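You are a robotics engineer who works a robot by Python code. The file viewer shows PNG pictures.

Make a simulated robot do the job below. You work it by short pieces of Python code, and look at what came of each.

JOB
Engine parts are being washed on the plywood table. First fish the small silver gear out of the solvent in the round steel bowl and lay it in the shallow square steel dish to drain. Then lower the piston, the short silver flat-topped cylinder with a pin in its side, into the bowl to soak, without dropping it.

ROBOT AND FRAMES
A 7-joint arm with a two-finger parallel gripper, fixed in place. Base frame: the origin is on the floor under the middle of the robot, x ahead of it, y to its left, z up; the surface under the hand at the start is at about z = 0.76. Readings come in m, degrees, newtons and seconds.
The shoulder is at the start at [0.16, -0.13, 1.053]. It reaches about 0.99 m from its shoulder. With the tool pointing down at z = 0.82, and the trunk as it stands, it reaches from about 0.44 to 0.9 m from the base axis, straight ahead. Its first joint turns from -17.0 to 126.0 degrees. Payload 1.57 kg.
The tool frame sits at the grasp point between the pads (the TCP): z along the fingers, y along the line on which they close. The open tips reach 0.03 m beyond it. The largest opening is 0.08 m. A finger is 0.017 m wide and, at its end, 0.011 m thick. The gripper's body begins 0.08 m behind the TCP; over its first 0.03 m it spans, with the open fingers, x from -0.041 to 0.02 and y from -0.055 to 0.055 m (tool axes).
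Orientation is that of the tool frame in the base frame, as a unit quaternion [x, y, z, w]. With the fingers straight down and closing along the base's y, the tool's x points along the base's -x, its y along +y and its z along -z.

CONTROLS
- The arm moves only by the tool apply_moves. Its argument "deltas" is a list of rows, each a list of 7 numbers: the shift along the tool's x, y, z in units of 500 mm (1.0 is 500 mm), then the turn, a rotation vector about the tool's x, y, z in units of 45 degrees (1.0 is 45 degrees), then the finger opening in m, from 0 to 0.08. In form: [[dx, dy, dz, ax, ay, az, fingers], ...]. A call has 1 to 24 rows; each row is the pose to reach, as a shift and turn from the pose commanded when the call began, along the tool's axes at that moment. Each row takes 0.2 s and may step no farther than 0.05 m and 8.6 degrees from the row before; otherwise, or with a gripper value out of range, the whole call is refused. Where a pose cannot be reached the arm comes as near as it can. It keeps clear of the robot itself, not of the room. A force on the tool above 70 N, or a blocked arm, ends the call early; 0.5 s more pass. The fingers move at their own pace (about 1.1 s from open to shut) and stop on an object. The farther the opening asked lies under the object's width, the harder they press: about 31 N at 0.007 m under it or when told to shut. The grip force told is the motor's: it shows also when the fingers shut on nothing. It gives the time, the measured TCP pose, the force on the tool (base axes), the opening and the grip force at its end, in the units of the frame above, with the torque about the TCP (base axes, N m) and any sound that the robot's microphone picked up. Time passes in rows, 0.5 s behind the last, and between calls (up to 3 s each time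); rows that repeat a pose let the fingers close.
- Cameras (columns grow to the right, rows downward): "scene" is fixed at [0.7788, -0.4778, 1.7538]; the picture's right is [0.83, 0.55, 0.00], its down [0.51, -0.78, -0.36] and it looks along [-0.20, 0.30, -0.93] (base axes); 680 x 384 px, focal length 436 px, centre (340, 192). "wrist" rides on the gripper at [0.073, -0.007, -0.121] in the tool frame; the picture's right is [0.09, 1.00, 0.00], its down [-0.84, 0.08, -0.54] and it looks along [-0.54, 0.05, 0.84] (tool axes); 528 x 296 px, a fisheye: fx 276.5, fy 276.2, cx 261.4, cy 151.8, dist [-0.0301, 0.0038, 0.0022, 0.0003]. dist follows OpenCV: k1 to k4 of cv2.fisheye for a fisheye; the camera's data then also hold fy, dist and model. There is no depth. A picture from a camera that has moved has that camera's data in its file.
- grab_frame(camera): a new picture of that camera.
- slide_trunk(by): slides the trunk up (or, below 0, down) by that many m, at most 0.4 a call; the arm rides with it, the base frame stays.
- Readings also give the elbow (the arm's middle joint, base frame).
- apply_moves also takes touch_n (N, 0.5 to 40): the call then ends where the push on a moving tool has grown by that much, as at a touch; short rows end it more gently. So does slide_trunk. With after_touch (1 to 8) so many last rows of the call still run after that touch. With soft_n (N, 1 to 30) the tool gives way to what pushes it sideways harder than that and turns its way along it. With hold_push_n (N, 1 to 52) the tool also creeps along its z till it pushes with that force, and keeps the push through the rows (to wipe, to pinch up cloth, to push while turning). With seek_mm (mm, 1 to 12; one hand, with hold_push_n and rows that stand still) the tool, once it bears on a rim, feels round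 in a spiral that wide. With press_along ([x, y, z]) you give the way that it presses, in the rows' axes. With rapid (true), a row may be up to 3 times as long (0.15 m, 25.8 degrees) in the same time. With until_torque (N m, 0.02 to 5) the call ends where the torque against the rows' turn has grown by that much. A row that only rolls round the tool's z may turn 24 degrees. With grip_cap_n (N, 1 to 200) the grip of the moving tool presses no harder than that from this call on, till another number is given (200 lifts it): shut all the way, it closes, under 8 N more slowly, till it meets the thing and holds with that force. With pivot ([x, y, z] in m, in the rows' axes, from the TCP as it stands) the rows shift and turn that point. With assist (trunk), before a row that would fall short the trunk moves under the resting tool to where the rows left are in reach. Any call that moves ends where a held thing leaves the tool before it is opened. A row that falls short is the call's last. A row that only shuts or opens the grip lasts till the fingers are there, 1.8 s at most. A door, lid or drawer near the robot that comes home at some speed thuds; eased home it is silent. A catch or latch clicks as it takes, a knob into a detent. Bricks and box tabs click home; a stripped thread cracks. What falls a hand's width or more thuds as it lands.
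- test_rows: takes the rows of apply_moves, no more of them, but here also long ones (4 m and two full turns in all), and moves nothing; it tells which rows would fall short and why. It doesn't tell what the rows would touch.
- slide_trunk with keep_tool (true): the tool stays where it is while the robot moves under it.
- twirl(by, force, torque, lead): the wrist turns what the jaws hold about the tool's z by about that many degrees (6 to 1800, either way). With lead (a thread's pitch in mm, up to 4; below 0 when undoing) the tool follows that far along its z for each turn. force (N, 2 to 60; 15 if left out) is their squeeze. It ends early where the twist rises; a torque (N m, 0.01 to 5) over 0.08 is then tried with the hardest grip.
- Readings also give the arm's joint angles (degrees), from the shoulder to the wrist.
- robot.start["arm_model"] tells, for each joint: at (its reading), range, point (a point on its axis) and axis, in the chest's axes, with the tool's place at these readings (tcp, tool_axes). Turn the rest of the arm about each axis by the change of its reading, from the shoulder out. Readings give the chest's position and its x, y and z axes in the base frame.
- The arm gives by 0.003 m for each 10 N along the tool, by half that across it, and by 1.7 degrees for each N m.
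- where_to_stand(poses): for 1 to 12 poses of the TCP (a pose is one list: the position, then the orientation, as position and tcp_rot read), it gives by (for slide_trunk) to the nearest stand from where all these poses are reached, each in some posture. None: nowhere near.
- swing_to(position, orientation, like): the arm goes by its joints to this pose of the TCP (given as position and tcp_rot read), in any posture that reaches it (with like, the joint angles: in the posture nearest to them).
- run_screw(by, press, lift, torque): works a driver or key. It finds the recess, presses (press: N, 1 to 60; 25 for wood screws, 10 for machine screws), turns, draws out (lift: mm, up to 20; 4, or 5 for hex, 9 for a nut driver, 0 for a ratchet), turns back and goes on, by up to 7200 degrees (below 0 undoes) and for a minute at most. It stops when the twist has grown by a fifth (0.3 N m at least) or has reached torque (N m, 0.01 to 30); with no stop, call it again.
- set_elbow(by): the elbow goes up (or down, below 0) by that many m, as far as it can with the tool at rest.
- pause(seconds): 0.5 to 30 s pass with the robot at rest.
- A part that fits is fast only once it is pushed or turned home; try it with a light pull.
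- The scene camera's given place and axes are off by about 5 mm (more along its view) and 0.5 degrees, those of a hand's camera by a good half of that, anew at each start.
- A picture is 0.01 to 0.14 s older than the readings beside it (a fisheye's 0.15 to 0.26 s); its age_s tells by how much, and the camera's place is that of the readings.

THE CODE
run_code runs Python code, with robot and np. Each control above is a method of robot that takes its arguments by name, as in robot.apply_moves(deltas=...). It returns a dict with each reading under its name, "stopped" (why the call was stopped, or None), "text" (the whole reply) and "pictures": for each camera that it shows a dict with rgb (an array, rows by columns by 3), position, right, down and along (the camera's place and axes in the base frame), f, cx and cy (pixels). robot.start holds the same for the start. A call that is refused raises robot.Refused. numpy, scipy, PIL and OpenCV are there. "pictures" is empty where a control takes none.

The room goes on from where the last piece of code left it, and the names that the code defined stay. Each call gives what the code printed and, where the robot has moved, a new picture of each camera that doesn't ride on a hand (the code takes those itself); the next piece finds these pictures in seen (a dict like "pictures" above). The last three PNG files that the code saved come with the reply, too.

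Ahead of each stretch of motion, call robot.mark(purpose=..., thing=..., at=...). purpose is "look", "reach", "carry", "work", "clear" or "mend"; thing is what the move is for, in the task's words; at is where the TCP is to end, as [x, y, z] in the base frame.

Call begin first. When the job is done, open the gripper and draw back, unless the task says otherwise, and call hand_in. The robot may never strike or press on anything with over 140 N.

Request:
begin()

```text
The code runs in /workdir/runs/start0.
t: 0.0
position: [0.7094, -0.0357, 1.0519]
tcp_rot: [0.0, 1.0, -0.001, 0.0]
ft_force: [-0.3, -0.2, -0.3]
wrist_torque: [-0.01, -0.03, -0.01]
finger_gap: 0.0799
gripper_force: 0.1
joint angles: [-11.9, 26.9, -3.0, 88.4, 1.5, 64.8, 8.6]
elbow: [0.3734, -0.0902, 1.3954]
trunk travel left (down, up): [-0.628, 0.162]
chest position: [0.1614, 0.0002, 1.0518]
chest axes: [[1.0, -0.0004, -0.0006], [0.0004, 1.0, -0.0003], [0.0006, 0.0003, 1.0]]
at 0 s; pictures: scene
```

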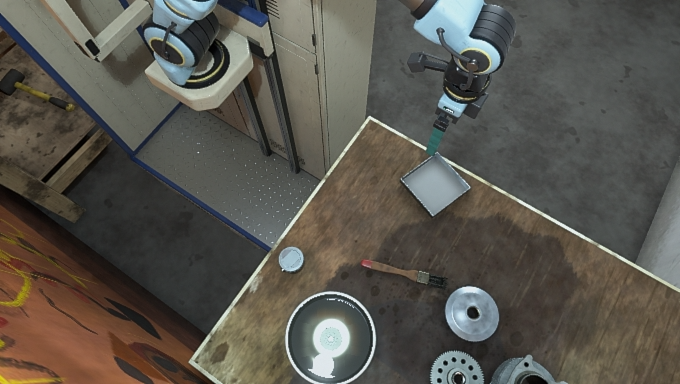

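```python
from PIL import Image
import cv2
print(robot.start.keys())
print(robot.start['arm_model'])
s=robot.grab_frame(camera="scene"); w=robot.grab_frame(camera="wrist")
print(s.keys()); print(s['text'])
S=s['pictures']['scene']; W=w['pictures']['wrist']
print({k:v for k,v in S.items() if k!='rgb'});print({k:v for k,v in W.items() if k!='rgb'})
def crop(P,x0,y0,x1,y1,k,name):
    im=Image.fromarray(np.asarray(P['rgb']).astype(np.uint8)).crop((x0,y0,x1,y1)).resize(((x1-x0)*k,(y1-y0)*k),Image.BICUBIC); im.save(name)
crop(S,250,220,410,384,6,'a.png'); crop(S,380,100,540,260,6,'b.png'); crop(W,0,0,528,296,2,'c.png')
```

```text
dict_keys(['stopped', 'text', 't', 'position', 'tcp_rot', 'ft_force', 'wrist_torque', 'finger_gap', 'gripper_force', 'joint angles', 'elbow', 'trunk travel left (down, up)', 'chest position', 'chest axes', 'pictures', 'arm_model'])
{'at': [-11.86, 26.9, -3.0, 88.36, 1.47, 64.78, 8.59], 'range': [[-15.0, 124.0], [-18.0, 155.0], [-147.0, 147.0], [2.0, 147.0], [-164.0, 164.0], [-115.0, 115.0], [-172.0, 172.0]], 'point': [[-0.0005, -0.1303, -0.0996], [-0.0006, -0.1303, 0.0004], [0.0529, -0.1191, 0.1082], [0.212, -0.0878, 0.3422], [0.3306, -0.0689, 0.3289], [0.5479, -0.0362, 0.2255], [0.548, -0.0362, 0.1555]], 'axis': [[0.0006, 0.0003, -1.0], [-0.2056, 0.9786, 0.0002], [0.4422, 0.0927, 0.8921], [-0.1596, 0.9869, -0.0235], [0.8949, 0.1346, -0.4255], [-0.1489, 0.9889, -0.0002], [0.0007, -0.0001, -1.0]], 'slides': [False, False, False, False, False, False, False], 'tcp': [0.5481, -0.0363, 0.0005], 'tool_axes': [[-1.0, 0.0006, -0.0007], [0.0006, 1.0, -0.0001], [0.0007, -0.0001, -1.0]]}
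dict_keys(['stopped', 'text', 'taken', 'pictures'])
taken
{'position': array([ 0.7788, -0.4778,  1.7538]), 'right': array([0.8343, 0.5513, 0.    ]), 'down': array([ 0.5138, -0.7775, -0.3626]), 'along': array([-0.1999,  0.3025, -0.9319]), 'f': 436.1, 'cx': 340.0, 'cy': 192.0, 'age_s': 0.113}
{'position': array([ 0.6348, -0.0431,  1.1732]), 'right': array([-9.070e-02,  9.958e-01, -3.000e-04]), 'down': array([0.8372, 0.0765, 0.5415]), 'along': array([ 0.5393,  0.0489, -0.8407]), 'f': 276.5, 'cx': 261.4, 'cy': 151.8, 'fy': 276.2, 'dist': array([-0.0301,  0.0038,  0.0022,  0.0003]), 'model': 'fisheye', 'age_s': 0.189}
at 0 s; pictures: a.png, b.png, c.png
```

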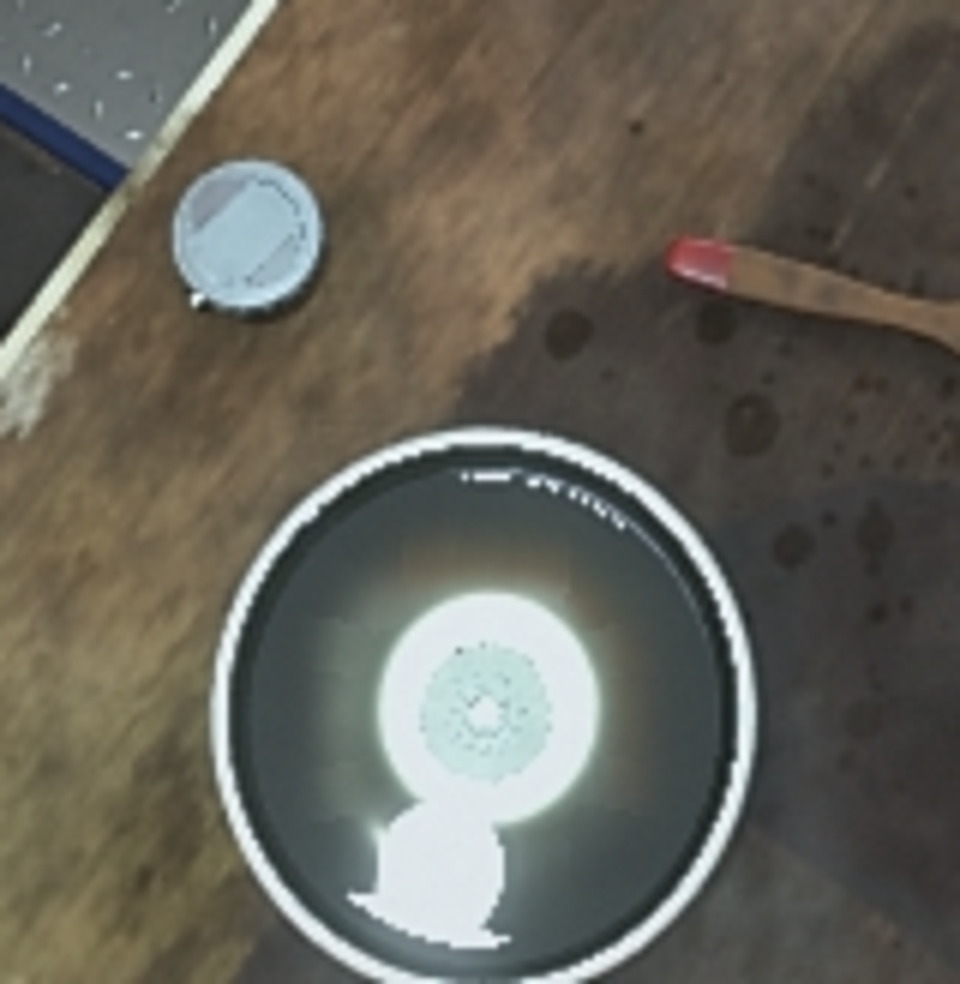

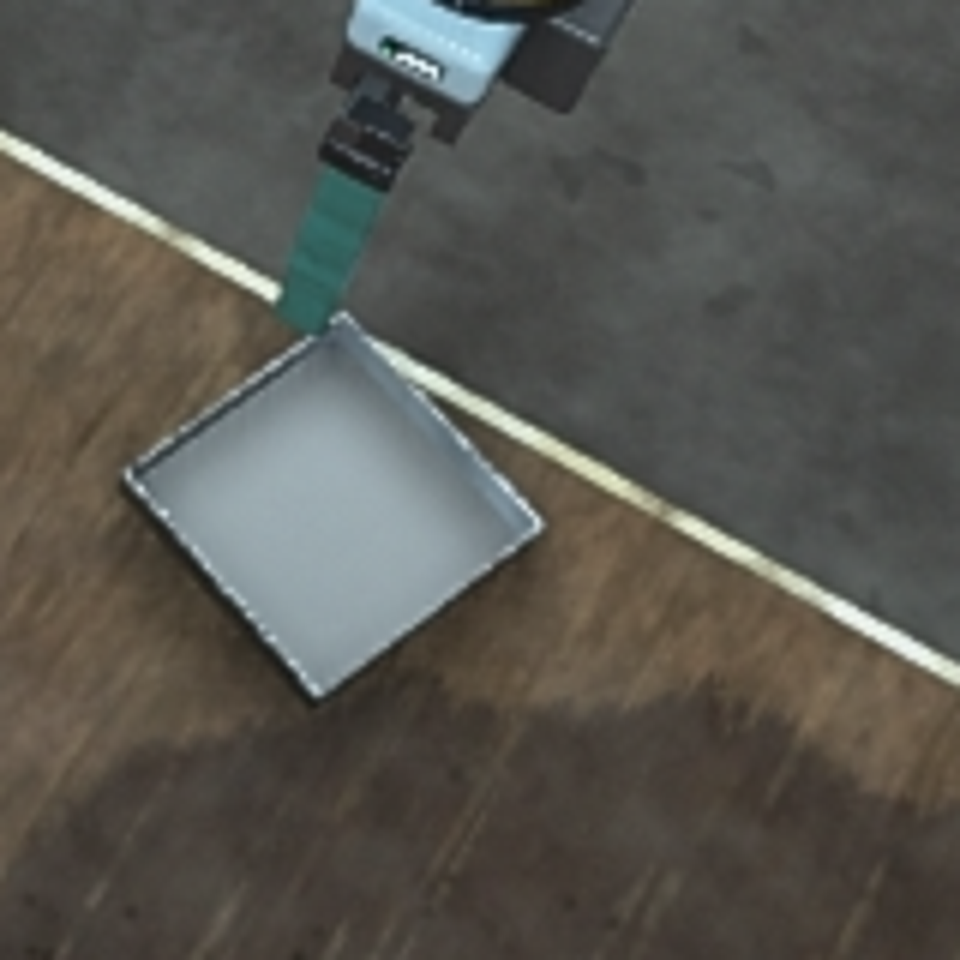

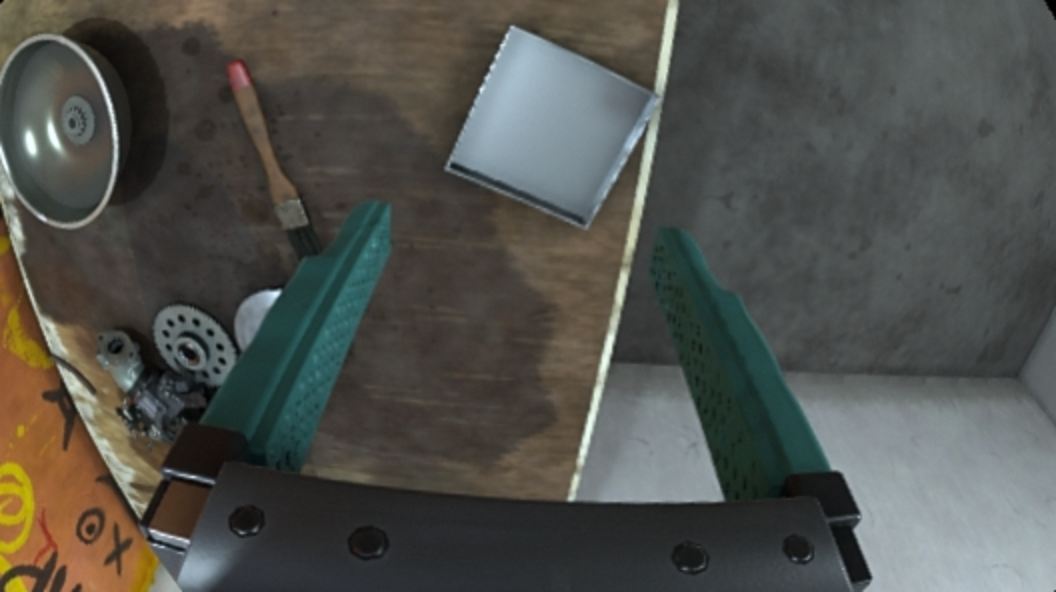

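```python
from scipy.spatial.transform import Rotation as Rot
from scipy.optimize import least_squares
def ray(P,u,v):
    if P.get('model')=='fisheye':
        K=np.array([[P['f'],0,P['cx']],[0,P['fy'],P['cy']],[0,0,1.]])
        x,y=cv2.fisheye.undistortPoints(np.array([[[u,v]]],float),K,np.array(P['dist'],float))[0,0]
    else:
        x,y=(u-P['cx'])/P['f'],(v-P['cy'])/P['f']
    d=x*np.array(P['right'])+y*np.array(P['down'])+np.array(P['along'])
    return np.array(P['position']),d/np.linalg.norm(d)
def onz(P,u,v,z):
    o,d=ray(P,u,v); return o+d*(z-o[2])/d[2]
def proj(P,X):
    X=np.atleast_2d(X)-np.array(P['position'])
    c=np.c_[X@P['right'],X@P['down'],X@P['along']]
    if P.get('model')=='fisheye':
        r=np.hypot(c[:,0],c[:,1]);th=np.arctan2(r,c[:,2]);k=P['dist']
        td=th*(1+k[0]*th**2+k[1]*th**4+k[2]*th**6+k[3]*th**8)
        return np.c_[P['cx']+P['f']*td*c[:,0]/r,P['cy']+P['fy']*td*c[:,1]/r]
    return np.c_[P['cx']+P['f']*c[:,0]/c[:,2],P['cy']+P['f']*c[:,1]/c[:,2]]
def tri(*rs):
    A=np.zeros((3,3));b=np.zeros(3)
    for o,d in rs:
        M=np.eye(3)-np.outer(d,d);A+=M;b+=M@o
    X=np.linalg.solve(A,b)
    return X.round(4),[round(float(np.linalg.norm(np.cross(X-o,d))),4) for o,d in rs]
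S0,W0=S,W
sc=[(380+341/6,100+313/6),(380+545/6,100+521/6),(380+317/6,100+699/6),(380+123/6,100+472/6)]
wc=[(659/2,95/2),(586/2,228/2),(445/2,168/2),(512/2,25/2)]
for a,b in zip(sc,wc):
    print(tri(ray(S,a[0]-.5,a[1]-.5),ray(W,b[0]-.5,b[1]-.5)), tri(ray(S,*a),ray(W,*b)))
print('gear',tri(ray(S,250+485/6,220+712/6),ray(W,77/2,122/2)))
print('piston',onz(S,250+247/6,220+233/6,0.80))
print('brush',tri(ray(S,250+670/6,220+257/6),ray(W,236/2,61/2)))
crop(W,0,0,100,130,8,'a.png')
crop(S,270,240,310,280,20,'b.png')
crop(S,305,313,355,363,16,'c.png')
```

```text
(array([0.7056, 0.0699, 0.7562]), [0.0043, 0.0043]) (array([0.707 , 0.0722, 0.7512]), [0.0042, 0.0042])
(array([0.8217, 0.0278, 0.7643]), [0.0043, 0.0043]) (array([0.8237, 0.029 , 0.7613]), [0.0041, 0.0041])
(array([ 0.7803, -0.0895,  0.7649]), [0.0045, 0.0045]) (array([ 0.782 , -0.089 ,  0.7624]), [0.0045, 0.0045])
(array([ 0.6654, -0.0475,  0.7667]), [0.005, 0.005]) (array([ 0.6666, -0.0467,  0.7635]), [0.0052, 0.0052])
gear (array([ 0.7324, -0.4517,  0.774 ]), [0.0051, 0.0051])
piston [ 0.57153481 -0.36033339  0.8       ]
brush (array([ 0.6971, -0.273 ,  0.7498]), [0.0059, 0.0059])
at 0 s; pictures: a.png, b.png, c.png
```

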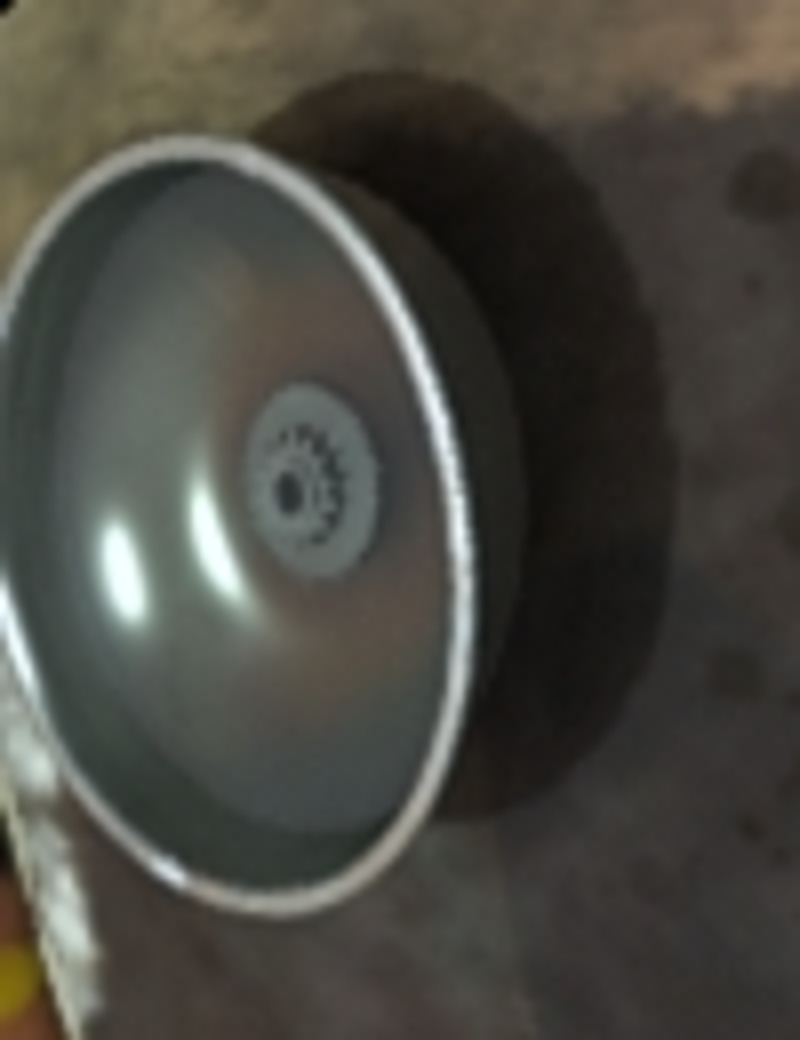

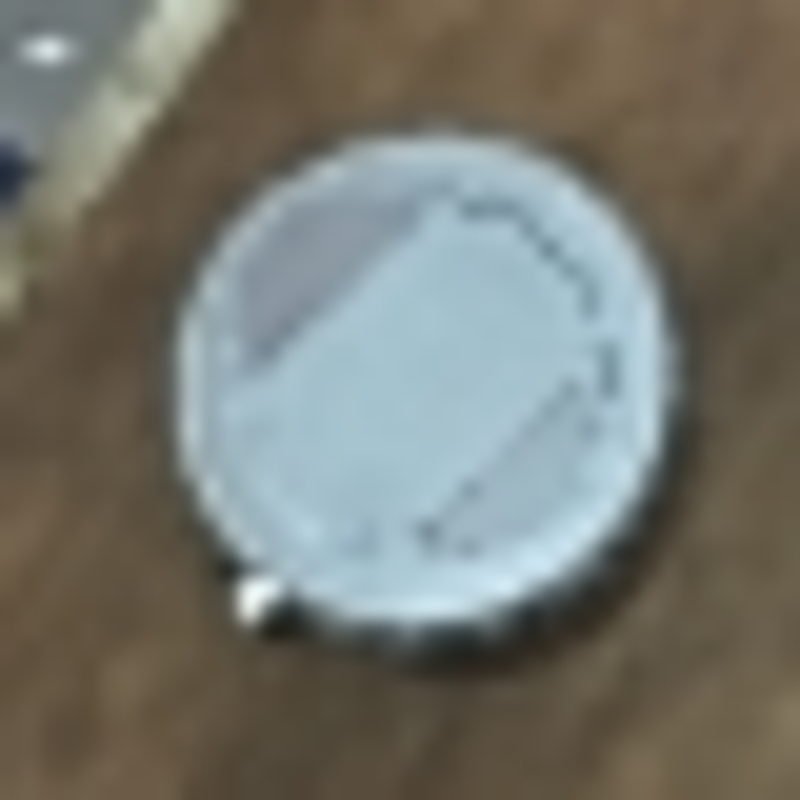

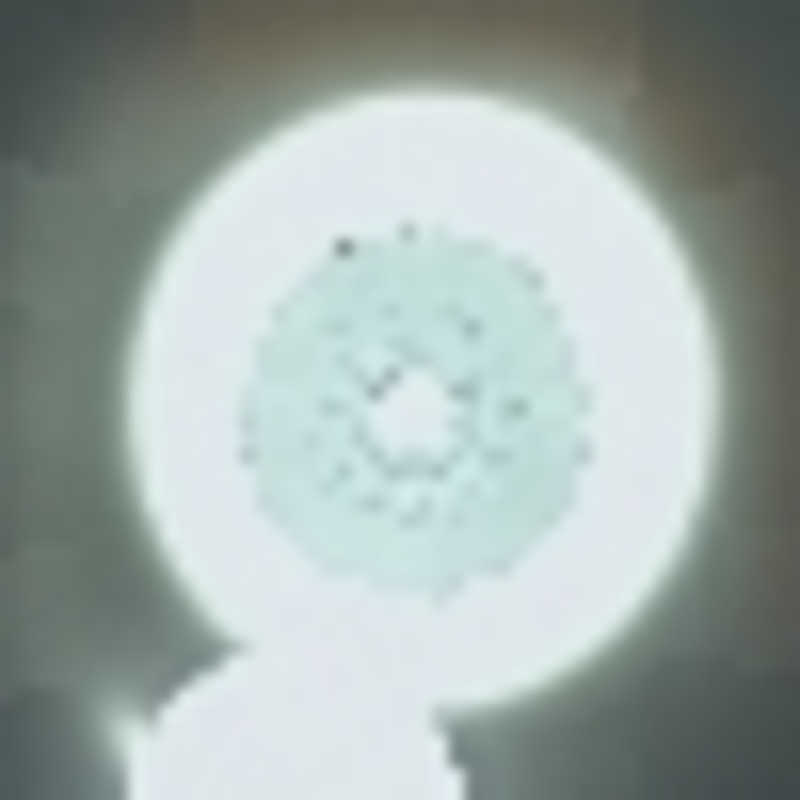

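```python
def fitc(pts):
    pts=np.array(pts)[:,:2];A=np.c_[2*pts,np.ones(len(pts))];s=np.linalg.lstsq(A,(pts**2).sum(1),rcond=None)[0]
    r=np.sqrt(s[2]+s[0]**2+s[1]**2);return s[:2].round(4),round(r,4),round(np.std(np.linalg.norm(pts-s[:2],axis=1)),4)
rimW=[(x/8-.5,y/8-.5) for x,y in [(190,146),(100,178),(30,265),(300,195),(385,310),(440,440),(463,580),(447,720),(390,850),(280,905),(172,872),(85,795),(20,680)]]
rimS=[(250+x/6-.5,220+y/6-.5) for x,y in [(485,436),(220,710),(748,715),(310,505),(660,505),(290,900),(680,900)]]
for z in [0.80,0.81,0.82,0.83,0.84,0.85]:
    print(z,fitc([onz(W,*p,z) for p in rimW]),fitc([onz(S,*p,z) for p in rimS]))
p0=np.array(robot.start['position']);R0=Rot.from_quat(robot.start['tcp_rot'])
for y in(-.04,.04,-.051,.051):
  for x in (-.0085,.0085):
    X=p0+R0.apply([x,y,.03]);print(x,y,proj(W,X)*2+1,(proj(S,X)+.5-[380,100])*6)
print(robot.where_to_stand(poses=[[0.732,-0.45,0.79,0,1,0,0],[0.732,-0.45,0.95,0,1,0,0],[0.57,-0.36,0.79,0,1,0,0],[0.745,-0.01,0.79,0,1,0,0]]))
print(onz(S,270+258/20-.5,240+603/20-.5,0.78),onz(S,270+425/20-.5,240+378/20-.5,0.80))
crop(S,400,60,510,170,8,'a.png')
crop(W,150,80,380,190,5,'b.png')
```

```text
0.8 (array([ 0.7303, -0.4735]), np.float64(0.0933), np.float64(0.0008)) (array([ 0.7352, -0.4486]), np.float64(0.0913), np.float64(0.0003))
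0.81 (array([ 0.7277, -0.462 ]), np.float64(0.0908), np.float64(0.0008)) (array([ 0.7357, -0.4489]), np.float64(0.0904), np.float64(0.0003))
0.82 (array([ 0.7252, -0.4505]), np.float64(0.0883), np.float64(0.0008)) (array([ 0.7361, -0.4492]), np.float64(0.0894), np.float64(0.0003))
0.83 (array([ 0.7226, -0.4389]), np.float64(0.0858), np.float64(0.0008)) (array([ 0.7366, -0.4495]), np.float64(0.0885), np.float64(0.0003))
0.84 (array([ 0.72  , -0.4274]), np.float64(0.0833), np.float64(0.0007)) (array([ 0.737 , -0.4498]), np.float64(0.0875), np.float64(0.0003))
0.85 (array([ 0.7175, -0.4159]), np.float64(0.0808), np.float64(0.0007)) (array([ 0.7375, -0.4501]), np.float64(0.0865), np.float64(0.0003))
-0.0085 -0.04 [[396.74953072 257.61893275]] [[310.95691299 303.15089973]]
0.0085 -0.04 [[395.86275861 208.11780221]] [[263.38008488 276.29562815]]
-0.0085 0.04 [[647.13139919 277.3207904 ]] [[432.43918544 116.90664124]]
0.0085 0.04 [[657.7790493  229.83274267]] [[385.74629179  91.57689631]]
-0.0085 -0.051 [[363.39741245 255.42534134]] [[293.68363781 329.63252756]]
0.0085 -0.051 [[361.02275801 206.31954637]] [[245.98351451 302.55673812]]
-0.0085 0.051 [[679.02467502 280.24042312]] [[448.594495    92.13896454]]
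0.0085 0.051 [[690.86337126 233.60919479]] [[402.02136833  67.00874489]]
{'stopped': None, 'text': 'by: 0.0', 'by': 0.0, 'pictures': {}}
[ 0.56516265 -0.38862898  0.78      ] [ 0.57019562 -0.36005297  0.8       ]
at 0 s; pictures: scene, a.png, b.png
```

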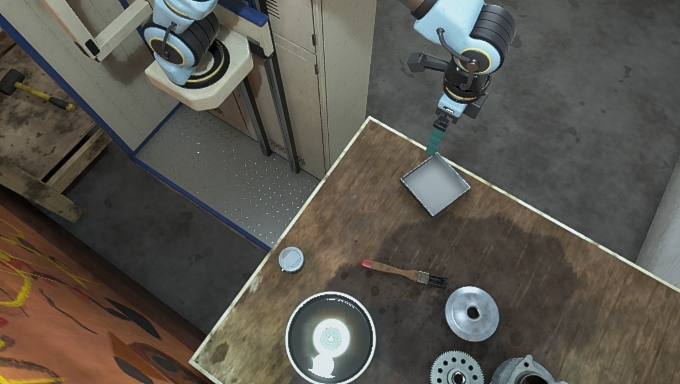

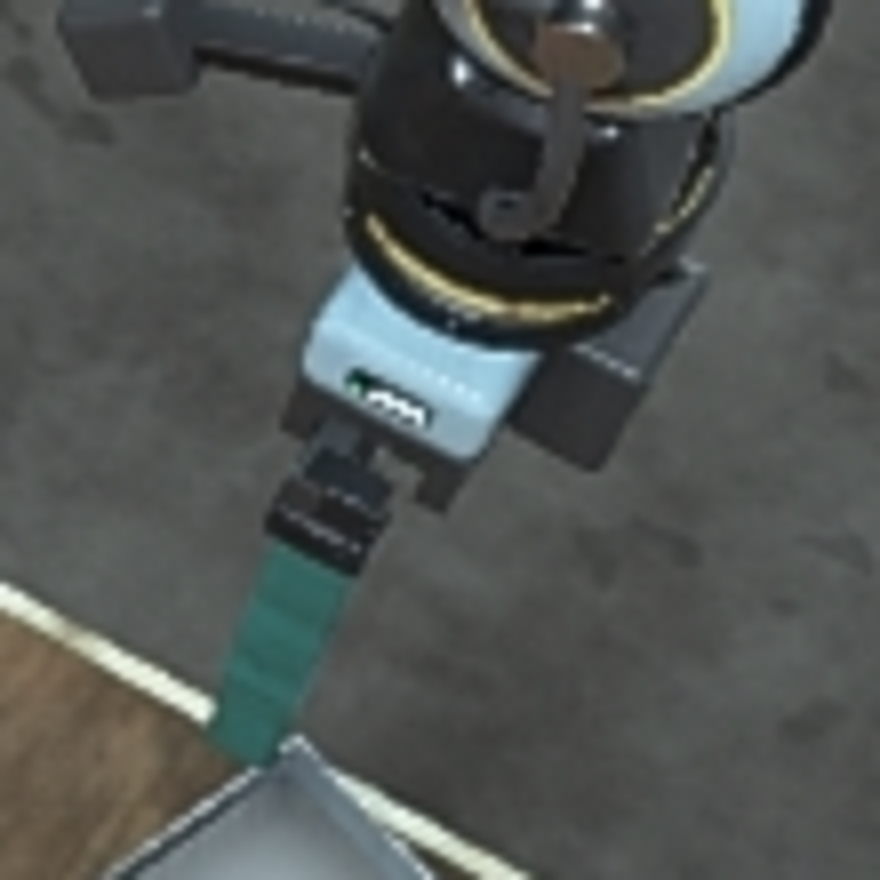

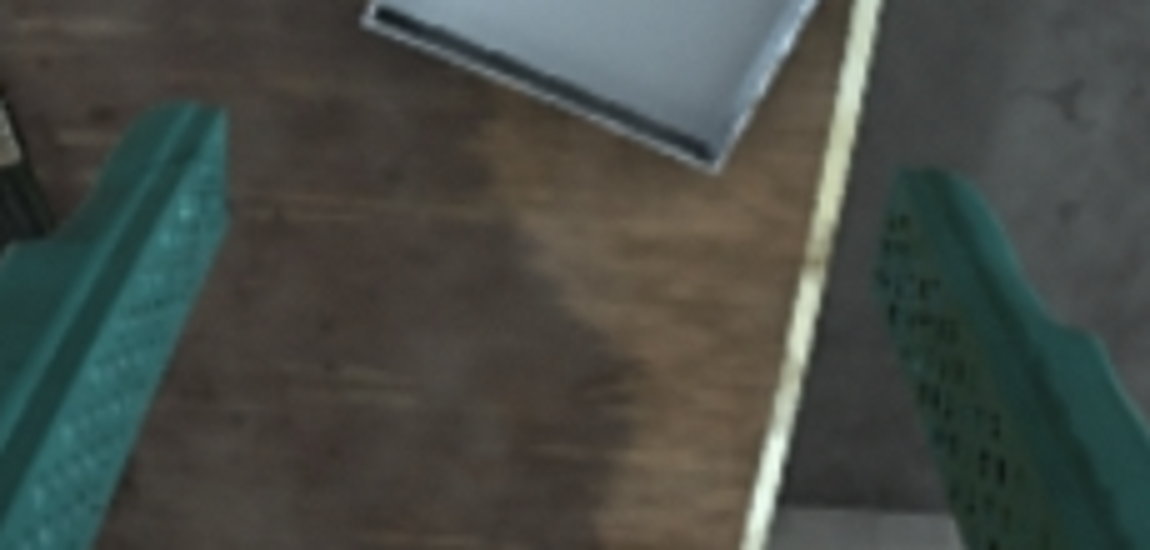

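```python
Rdown=Rot.from_quat([0,1,0,0])
def ori(yaw): return Rot.from_euler('z',yaw,degrees=True)*Rdown
cmd={'p':p0.copy(),'R':R0,'g':0.08}
def plan(pts,R=None,g=None,n=None,step=0.035,gspan=(0,1),rspan=(0,1),ease=True,bez=False):
    P=np.array([cmd['p']]+[np.array(q,float) for q in pts]); R=cmd['R'] if R is None else R; g=cmd['g'] if g is None else g
    if bez:
        from scipy.interpolate import BSpline
        k=min(3,len(P)-1); t=np.r_[[0]*k,np.linspace(0,1,len(P)-k+1),[1]*k]; P=BSpline(t,P,k)(np.linspace(0,1,200))
    L=np.r_[0,np.cumsum(np.linalg.norm(np.diff(P,axis=0),axis=1))]
    rv=(cmd['R'].inv()*R).as_rotvec()
    if n is None: n=int(max(2,np.ceil(1.5*L[-1]/step),np.ceil(1.5*np.degrees(np.linalg.norm(rv))/8)))
    rows=[]
    for i in range(1,n+1):
        t=i/n; s=t*t*(3-2*t) if ease else t
        q=np.array([np.interp(s*L[-1],L,P[:,j]) for j in range(3)]) if L[-1]>1e-9 else P[0]
        sr=np.clip((s-rspan[0])/(rspan[1]-rspan[0]),0,1); sg=np.clip((t-gspan[0])/max(1e-6,gspan[1]-gspan[0]),0,1)
        rows.append([*(cmd['R'].inv().apply(q-cmd['p'])/0.5),*(rv*sr/np.radians(45)),float(cmd['g']+(g-cmd['g'])*sg)])
    return [[float(x) for x in r] for r in rows],P[-1].copy(),R,g
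def go(pts,R=None,g=None,kw={},**k):
    rows,pe,R,g=plan(pts,R,g,**k)
    r=robot.apply_moves(deltas=rows,**kw)
    if r['stopped']: cmd.update(p=np.array(r['position']),R=Rot.from_quat(r['tcp_rot']),g=g)
    else: cmd.update(p=pe,R=R,g=g)
    print(r['text']); return r
rows,*_=plan([[0.72,-0.36,1.0],[0.727,-0.453,0.90]],ori(0),0.066,bez=True,step=0.045,gspan=(0.5,0.51))
print(len(rows),robot.test_rows(deltas=rows)['text'])
robot.mark(purpose="reach",thing="small silver gear",at=[0.727,-0.453,0.795])
r=go([[0.72,-0.36,1.0],[0.727,-0.453,0.90]],ori(0),0.066,bez=True,step=0.045,gspan=(0.5,0.51))
W1=robot.grab_frame(camera="wrist")['pictures']['wrist']
crop(W1,0,0,528,296,2,'a.png');crop(W1,210,15,330,135,8,'b.png')
```

```text
16 every row is in reach
t: 4.3
position: [0.7264, -0.455, 0.8977]
tcp_rot: [-0.001, 1.0, 0.0, -0.001]
ft_force: [-1.1, 0.1, -0.1]
wrist_torque: [0.01, -0.02, -0.01]
finger_gap: 0.0663
gripper_force: 0.1
joint angles: [30.5, 49.5, 1.4, 73.1, -1.2, 57.5, -29.0]
elbow: [0.4466, -0.2977, 1.2859]
joints allow a turn about the tool's z of: [230.0, -170.0]
trunk travel left (down, up): [-0.628, 0.162]
chest position: [0.1614, -0.0003, 1.052]
chest axes: [[1.0, 0.0, -0.0006], [0.0, 1.0, 0.0002], [0.0006, -0.0002, 1.0]]
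at 4 s; pictures: scene, a.png, b.png
```

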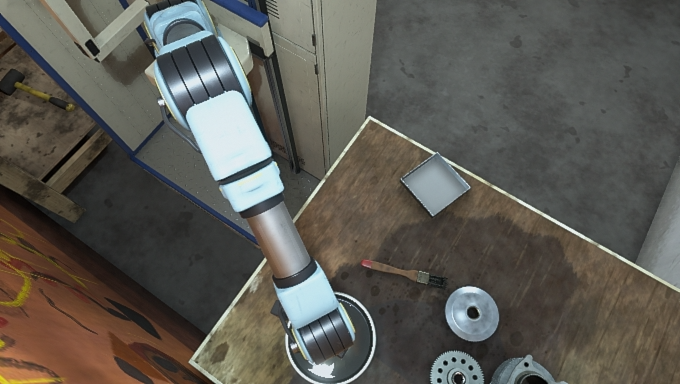

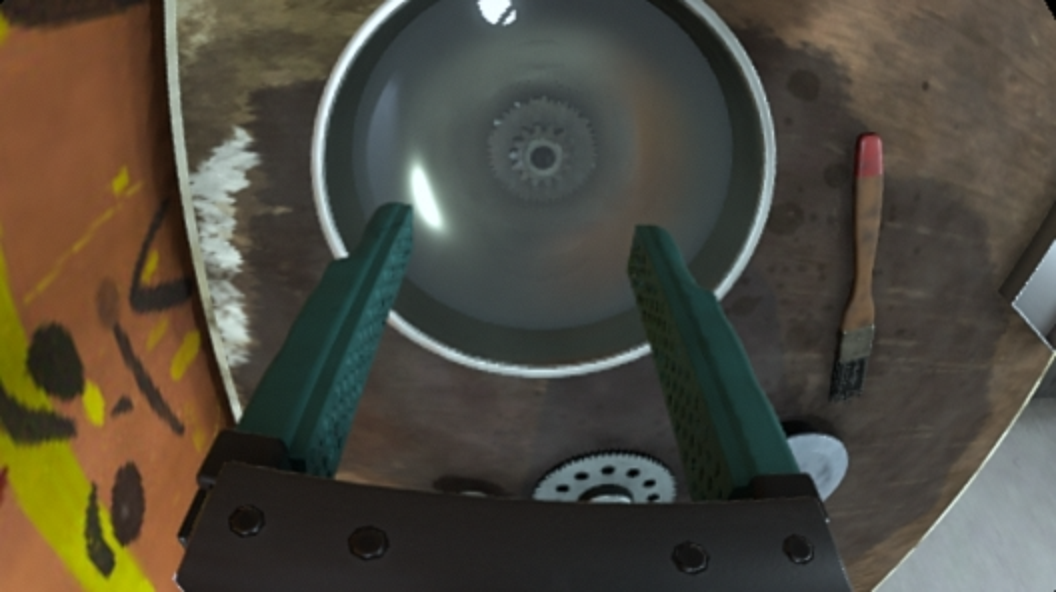

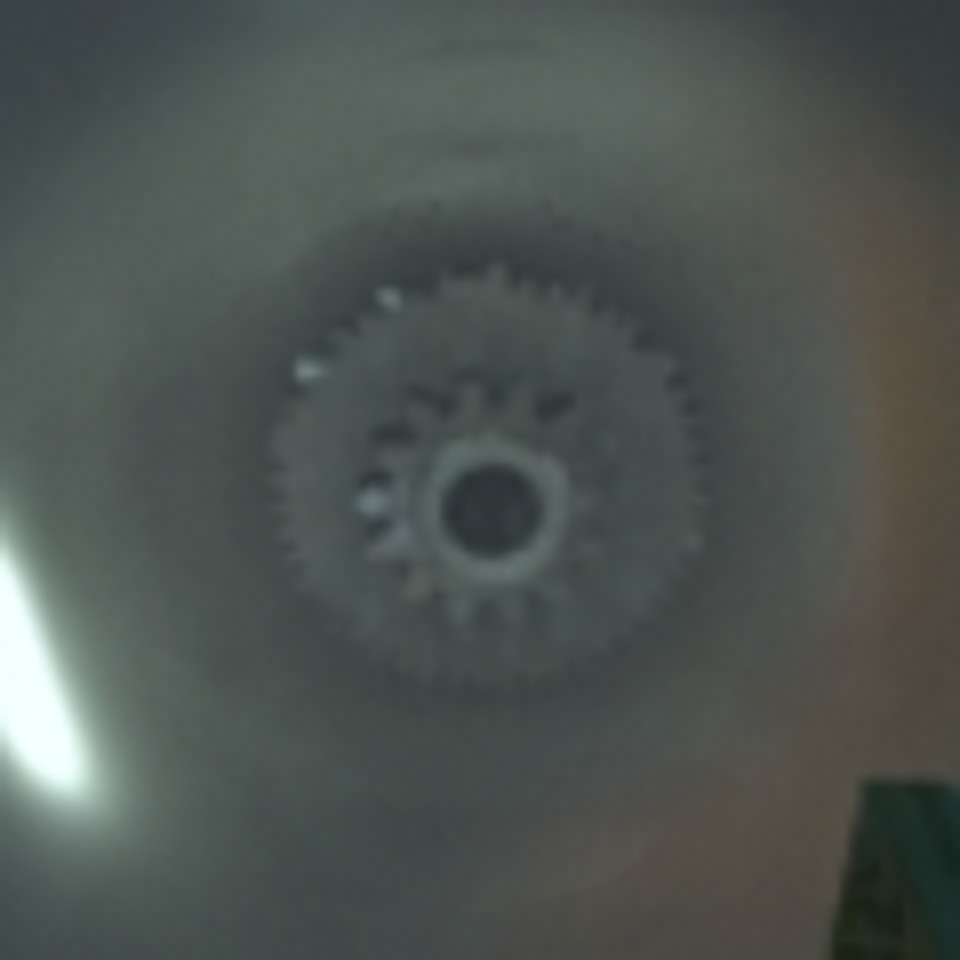

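```python
def c(x,y,x0,y0,k): return (x0+x/k-.5,y0+y/k-.5)
print('hole',tri(ray(W0,*c(290,494,0,0,8)),ray(W1,*c(492,511,210,15,8))))
print('disc',tri(ray(W0,*c(313,481,0,0,8)),ray(W1,*c(491,478,210,15,8))))
print('brush tip',tri(ray(W0,*c(236,61,0,0,2)),ray(W1,*c(869,134,0,0,2))))
print('ferrule',tri(ray(W0,*c(291,214,0,0,2)),ray(W1,*c(856,344,0,0,2))))
print('spot',tri(ray(W0,*c(191,46,0,0,2)),ray(W1,*c(803,84,0,0,2))))
print('spot2',tri(ray(W0,*c(204,130,0,0,2)),ray(W1,*c(790,216,0,0,2))))
rim1=[c(x,y,0,0,2) for x,y in [(319,150),(335,75),(385,10),(335,240),(420,337),(540,372),(630,355),(745,255),(769,160),(755,80),(705,10)]]
for z in [0.81,0.815,0.82,0.825,0.83]:
    print(z,fitc([onz(W0,*p,z) for p in rimW]),fitc([onz(W1,*p,z) for p in rim1]))
disc=[c(x,y,210,15,8) for x,y in [(497,263),(275,440),(290,550),(708,500),(680,370),(490,690),(300,368),(385,288),(655,610)]]
pin=[c(x,y,210,15,8) for x,y in [(358,500),(372,552),(460,625),(515,622),(470,380),(600,548),(527,388)]]
for z in [.76,.765,.77,.775,.78,.785,.79]:
    print(z,fitc([onz(W1,*p,z) for p in disc]),fitc([onz(W1,*p,z) for p in pin]),onz(W1,*c(492,511,210,15,8),z).round(4))
ims=[np.asarray(robot.grab_frame(camera="wrist")['pictures']['wrist']['rgb'],float) for i in range(6)]
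m=np.mean(ims,0)[15:135,210:330]; m=np.clip((m-50)*4,0,255)
Image.fromarray(m.astype(np.uint8)).resize((960,960),Image.BICUBIC).save('a.png')
m=np.asarray(W0['rgb'],float)[40:80,20:60]; m=np.clip((m-40)*2.8,0,255)
Image.fromarray(m.astype(np.uint8)).resize((800,800),Image.BICUBIC).save('b.png')
```

```text
hole (array([ 0.7243, -0.4454,  0.7896]), [0.0006, 0.0006])
disc (array([ 0.7235, -0.4454,  0.7807]), [0.0002, 0.0002])
brush tip (array([ 0.6897, -0.2682,  0.7635]), [0.001, 0.001])
ferrule (array([ 0.8232, -0.2242,  0.7688]), [0.0017, 0.0017])
spot (array([ 0.6733, -0.3154,  0.7592]), [0.0009, 0.0009])
spot2 (array([ 0.7469, -0.3052,  0.7635]), [0.0001, 0.0001])
0.81 (array([ 0.7277, -0.462 ]), np.float64(0.0908), np.float64(0.0008)) (array([ 0.7304, -0.4437]), np.float64(0.0958), np.float64(0.0004))
0.815 (array([ 0.7264, -0.4562]), np.float64(0.0895), np.float64(0.0008)) (array([ 0.7286, -0.4441]), np.float64(0.0936), np.float64(0.0004))
0.82 (array([ 0.7252, -0.4505]), np.float64(0.0883), np.float64(0.0008)) (array([ 0.7268, -0.4445]), np.float64(0.0913), np.float64(0.0004))
0.825 (array([ 0.7239, -0.4447]), np.float64(0.087), np.float64(0.0008)) (array([ 0.7249, -0.4449]), np.float64(0.089), np.float64(0.0004))
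0.83 (array([ 0.7226, -0.4389]), np.float64(0.0858), np.float64(0.0008)) (array([ 0.7231, -0.4453]), np.float64(0.0867), np.float64(0.0004))
0.76 (array([ 0.73 , -0.444]), np.float64(0.027), np.float64(0.0005)) (array([ 0.7333, -0.4443]), np.float64(0.0157), np.float64(0.0004)) [ 0.734  -0.4435  0.76  ]
0.765 (array([ 0.7286, -0.4443]), np.float64(0.0265), np.float64(0.0005)) (array([ 0.7318, -0.4446]), np.float64(0.0154), np.float64(0.0004)) [ 0.7325 -0.4438  0.765 ]
0.77 (array([ 0.7271, -0.4446]), np.float64(0.026), np.float64(0.0005)) (array([ 0.7302, -0.445 ]), np.float64(0.0151), np.float64(0.0004)) [ 0.731  -0.4442  0.77  ]
0.775 (array([ 0.7256, -0.445 ]), np.float64(0.0254), np.float64(0.0005)) (array([ 0.7287, -0.4453]), np.float64(0.0148), np.float64(0.0003)) [ 0.7294 -0.4445  0.775 ]
0.78 (array([ 0.7242, -0.4453]), np.float64(0.0249), np.float64(0.0004)) (array([ 0.7272, -0.4456]), np.float64(0.0145), np.float64(0.0003)) [ 0.7279 -0.4448  0.78  ]
0.785 (array([ 0.7227, -0.4456]), np.float64(0.0244), np.float64(0.0004)) (array([ 0.7257, -0.4459]), np.float64(0.0142), np.float64(0.0003)) [ 0.7264 -0.4452  0.785 ]
0.79 (array([ 0.7213, -0.4459]), np.float64(0.0239), np.float64(0.0004)) (array([ 0.7241, -0.4462]), np.float64(0.0139), np.float64(0.0003)) [ 0.7248 -0.4455  0.79  ]
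at 4 s; pictures: a.png, b.png
```

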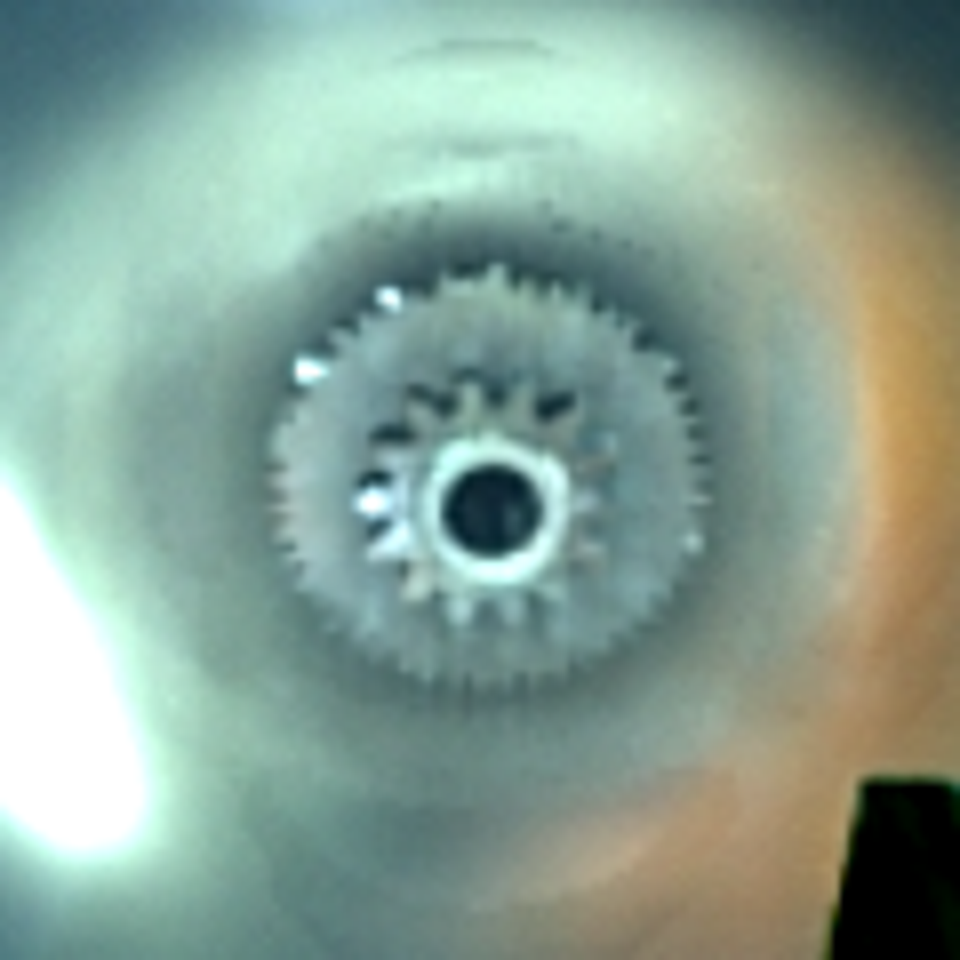

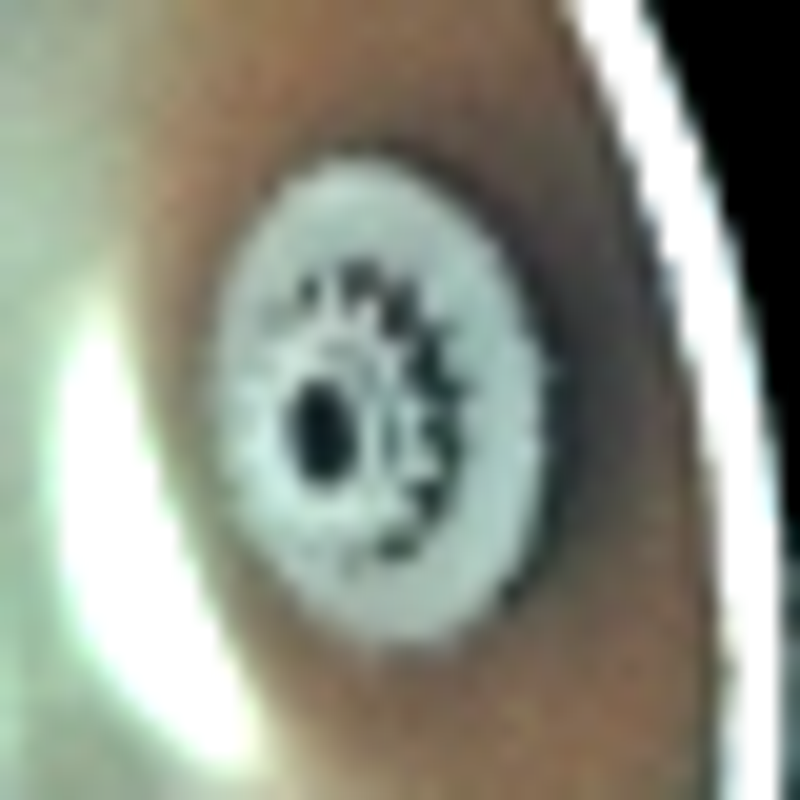

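```python
robot.mark(purpose="reach",thing="small silver gear",at=[0.7255,-0.445,0.799])
r=go([[0.7255,-0.445,0.875],[0.7255,-0.445,0.825]],bez=True,n=6)
W2=robot.grab_frame(camera="wrist")['pictures']['wrist']
crop(W2,0,0,528,296,2,'a.png');crop(W2,190,50,340,170,7,'b.png')
```

```text
t: 5.8
position: [0.7253, -0.4462, 0.824]
tcp_rot: [-0.001, 1.0, 0.001, -0.001]
ft_force: [-0.2, 0.2, -0.2]
wrist_torque: [0.01, 0.03, 0.01]
finger_gap: 0.0663
gripper_force: 0.1
joint angles: [30.0, 54.7, 1.4, 76.0, -1.5, 49.5, -28.3]
elbow: [0.4629, -0.3061, 1.253]
joints allow a turn about the tool's z of: [240.0, -170.0]
trunk travel left (down, up): [-0.628, 0.162]
chest position: [0.1615, -0.0003, 1.052]
chest axes: [[1.0, 0.0, -0.0007], [0.0, 1.0, 0.0003], [0.0007, -0.0003, 1.0]]
at 6 s; pictures: scene, a.png, b.png
```

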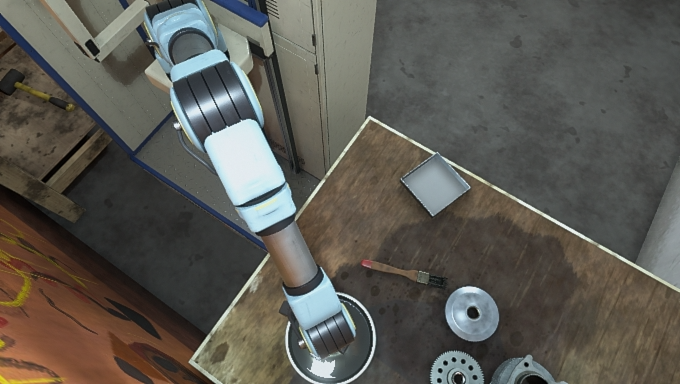

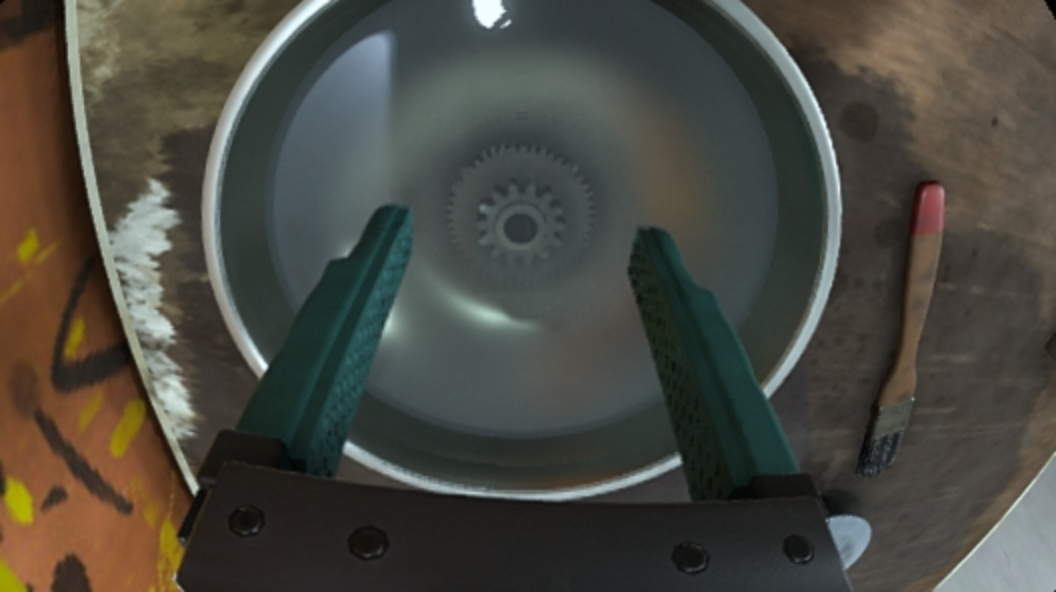

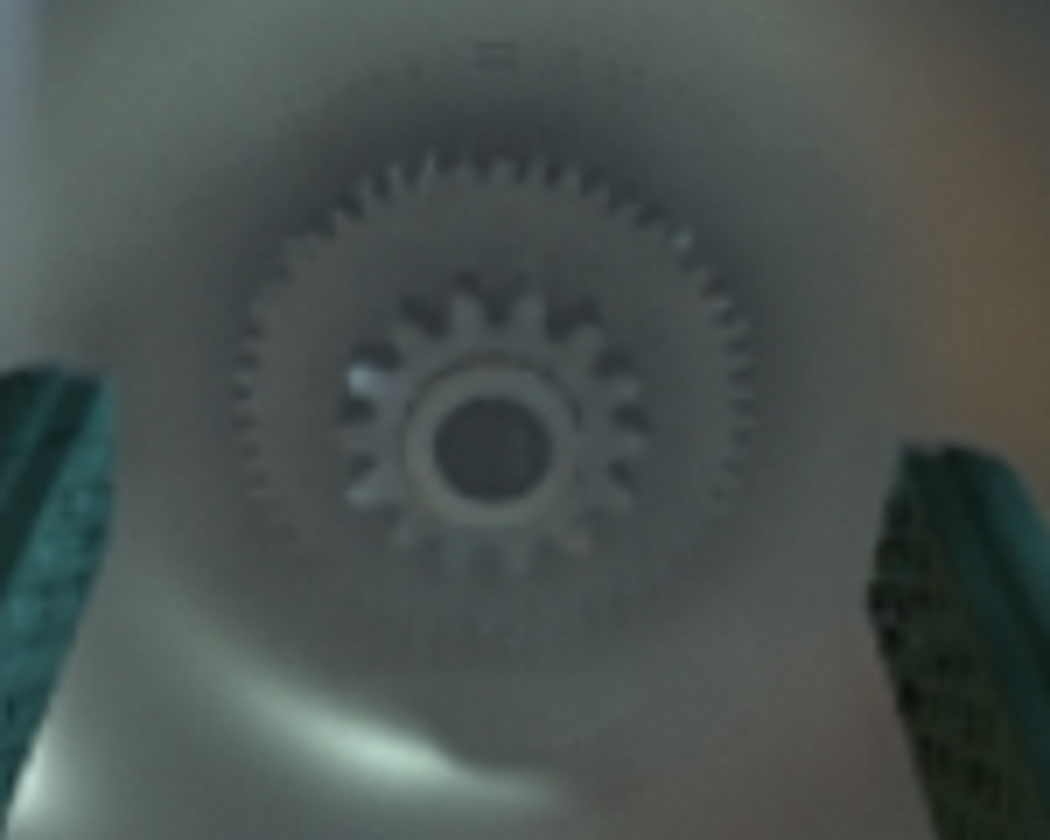

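```python
print('hole',tri(ray(W0,*c(290,494,0,0,8)),ray(W1,*c(492,511,210,15,8)),ray(W2,*c(492,449,190,50,7))))
d2=[c(x,y,190,50,7) for x,y in [(432,152),(505,152),(575,168),(688,235),(745,335),(753,410),(730,495),(250,495),(235,378),(250,305),(362,180)]]
for z in (.775,.78,.785): print(z,fitc([onz(W2,*p,z) for p in d2]))
r=go([[0.7255,-0.4448,0.799]],n=8,ease=False,kw=dict(touch_n=3))
W3=robot.grab_frame(camera="wrist")['pictures']['wrist']
crop(W3,0,0,528,296,2,'a.png')
```

```text
hole (array([ 0.7245, -0.4462,  0.7889]), [0.0007, 0.001, 0.0008])
0.775 (array([ 0.7261, -0.4471]), np.float64(0.0255), np.float64(0.0003))
0.78 (array([ 0.724 , -0.4472]), np.float64(0.0247), np.float64(0.0003))
0.785 (array([ 0.7218, -0.4474]), np.float64(0.024), np.float64(0.0003))
t: 7.8
position: [0.7255, -0.4436, 0.7986]
tcp_rot: [-0.001, 1.0, 0.001, -0.001]
ft_force: [-0.5, -0.1, -0.8]
wrist_torque: [0.0, 0.02, 0.0]
finger_gap: 0.0663
gripper_force: 0.1
joint angles: [29.9, 56.9, 1.4, 76.3, -1.5, 47.0, -28.1]
elbow: [0.4708, -0.3095, 1.2403]
joints allow a turn about the tool's z of: [240.0, -180.0]
trunk travel left (down, up): [-0.628, 0.162]
chest position: [0.1615, -0.0003, 1.052]
chest axes: [[1.0, 0.0, -0.0006], [0.0, 1.0, 0.0003], [0.0006, -0.0003, 1.0]]
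at 8 s; pictures: scene, a.png
```

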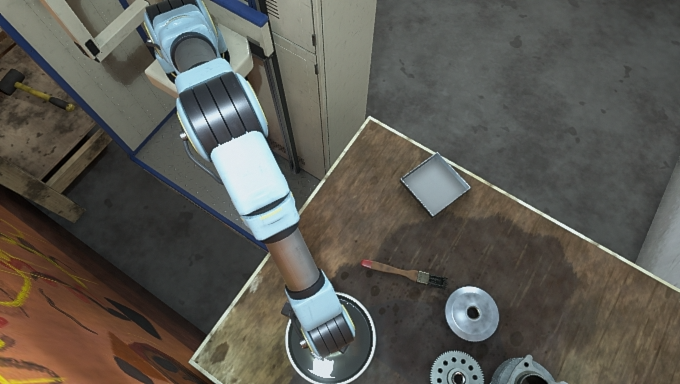

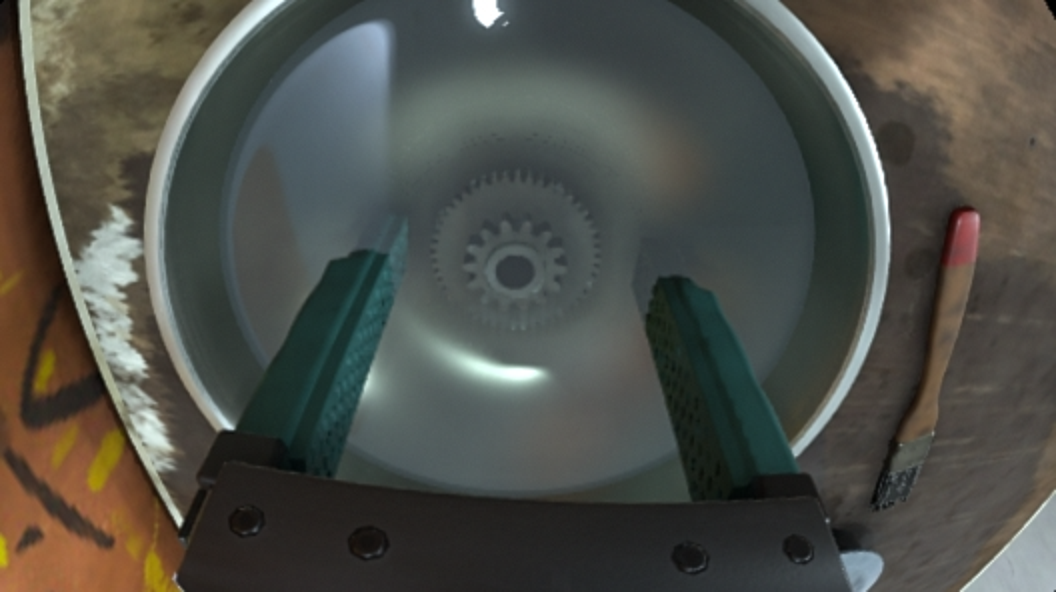

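```python
r=robot.apply_moves(deltas=[[0,0,0,0,0,0,0.038]]); cmd['g']=0.038; print(r['text'])
W4=robot.grab_frame(camera="wrist")['pictures']['wrist']
crop(W4,0,0,528,296,2,'a.png')
for z in (0.775,0.78,0.785):
    q=np.array([onz(W0,u-.5+.7,v-.5+1.5,z) for u,v in wc]);print(z,q.round(3).tolist(),q.mean(0))
    q=np.array([onz(S0,u-.5,v-.5,z) for u,v in sc]);print(z,q.round(3).tolist(),q.mean(0))
print(tri(ray(W0,*c(445,168,0,0,2)),ray(W1,*c(1011,304,0,0,2))))
```

```text
t: 8.6
position: [0.7251, -0.4435, 0.7987]
tcp_rot: [-0.001, 1.0, 0.001, -0.001]
ft_force: [0.7, 0.3, -0.6]
mean force: [0.09, 0.01, 0.19]
wrist_torque: [-0.01, 0.02, 0.0]
finger_gap: 0.0489
gripper_force: 30.9
joint angles: [29.9, 56.8, 1.4, 76.3, -1.6, 47.0, -28.1]
elbow: [0.4691, -0.3101, 1.2434]
joints allow a turn about the tool's z of: [240.0, -180.0]
trunk travel left (down, up): [-0.628, 0.162]
chest position: [0.1615, -0.0003, 1.052]
chest axes: [[1.0, 0.0, -0.0006], [0.0, 1.0, 0.0002], [0.0006, -0.0002, 1.0]]
0.775 [[0.701, 0.064, 0.775], [0.816, 0.024, 0.775], [0.775, -0.089, 0.775], [0.662, -0.048, 0.775]] [ 0.73872631 -0.01243758  0.775     ]
0.775 [[0.71, 0.063, 0.775], [0.824, 0.026, 0.775], [0.784, -0.091, 0.775], [0.671, -0.049, 0.775]] [ 0.74722006 -0.01274272  0.775     ]
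0.78 [[0.7, 0.062, 0.78], [0.814, 0.023, 0.78], [0.773, -0.089, 0.78], [0.662, -0.048, 0.78]] [ 0.73742136 -0.0128226   0.78      ]
0.78 [[0.71, 0.06, 0.78], [0.824, 0.024, 0.78], [0.784, -0.093, 0.78], [0.672, -0.051, 0.78]] [ 0.74738138 -0.01511837  0.78      ]
0.785 [[0.7, 0.061, 0.785], [0.812, 0.023, 0.785], [0.772, -0.088, 0.785], [0.662, -0.048, 0.785]] [ 0.73611641 -0.01320761  0.785     ]
0.785 [[0.711, 0.057, 0.785], [0.823, 0.021, 0.785], [0.784, -0.095, 0.785], [0.672, -0.054, 0.785]] [ 0.7475427  -0.01749402  0.785     ]
(array([ 0.772 , -0.0901,  0.7813]), [0.0013, 0.0013])
at 9 s; pictures: scene, a.png
```

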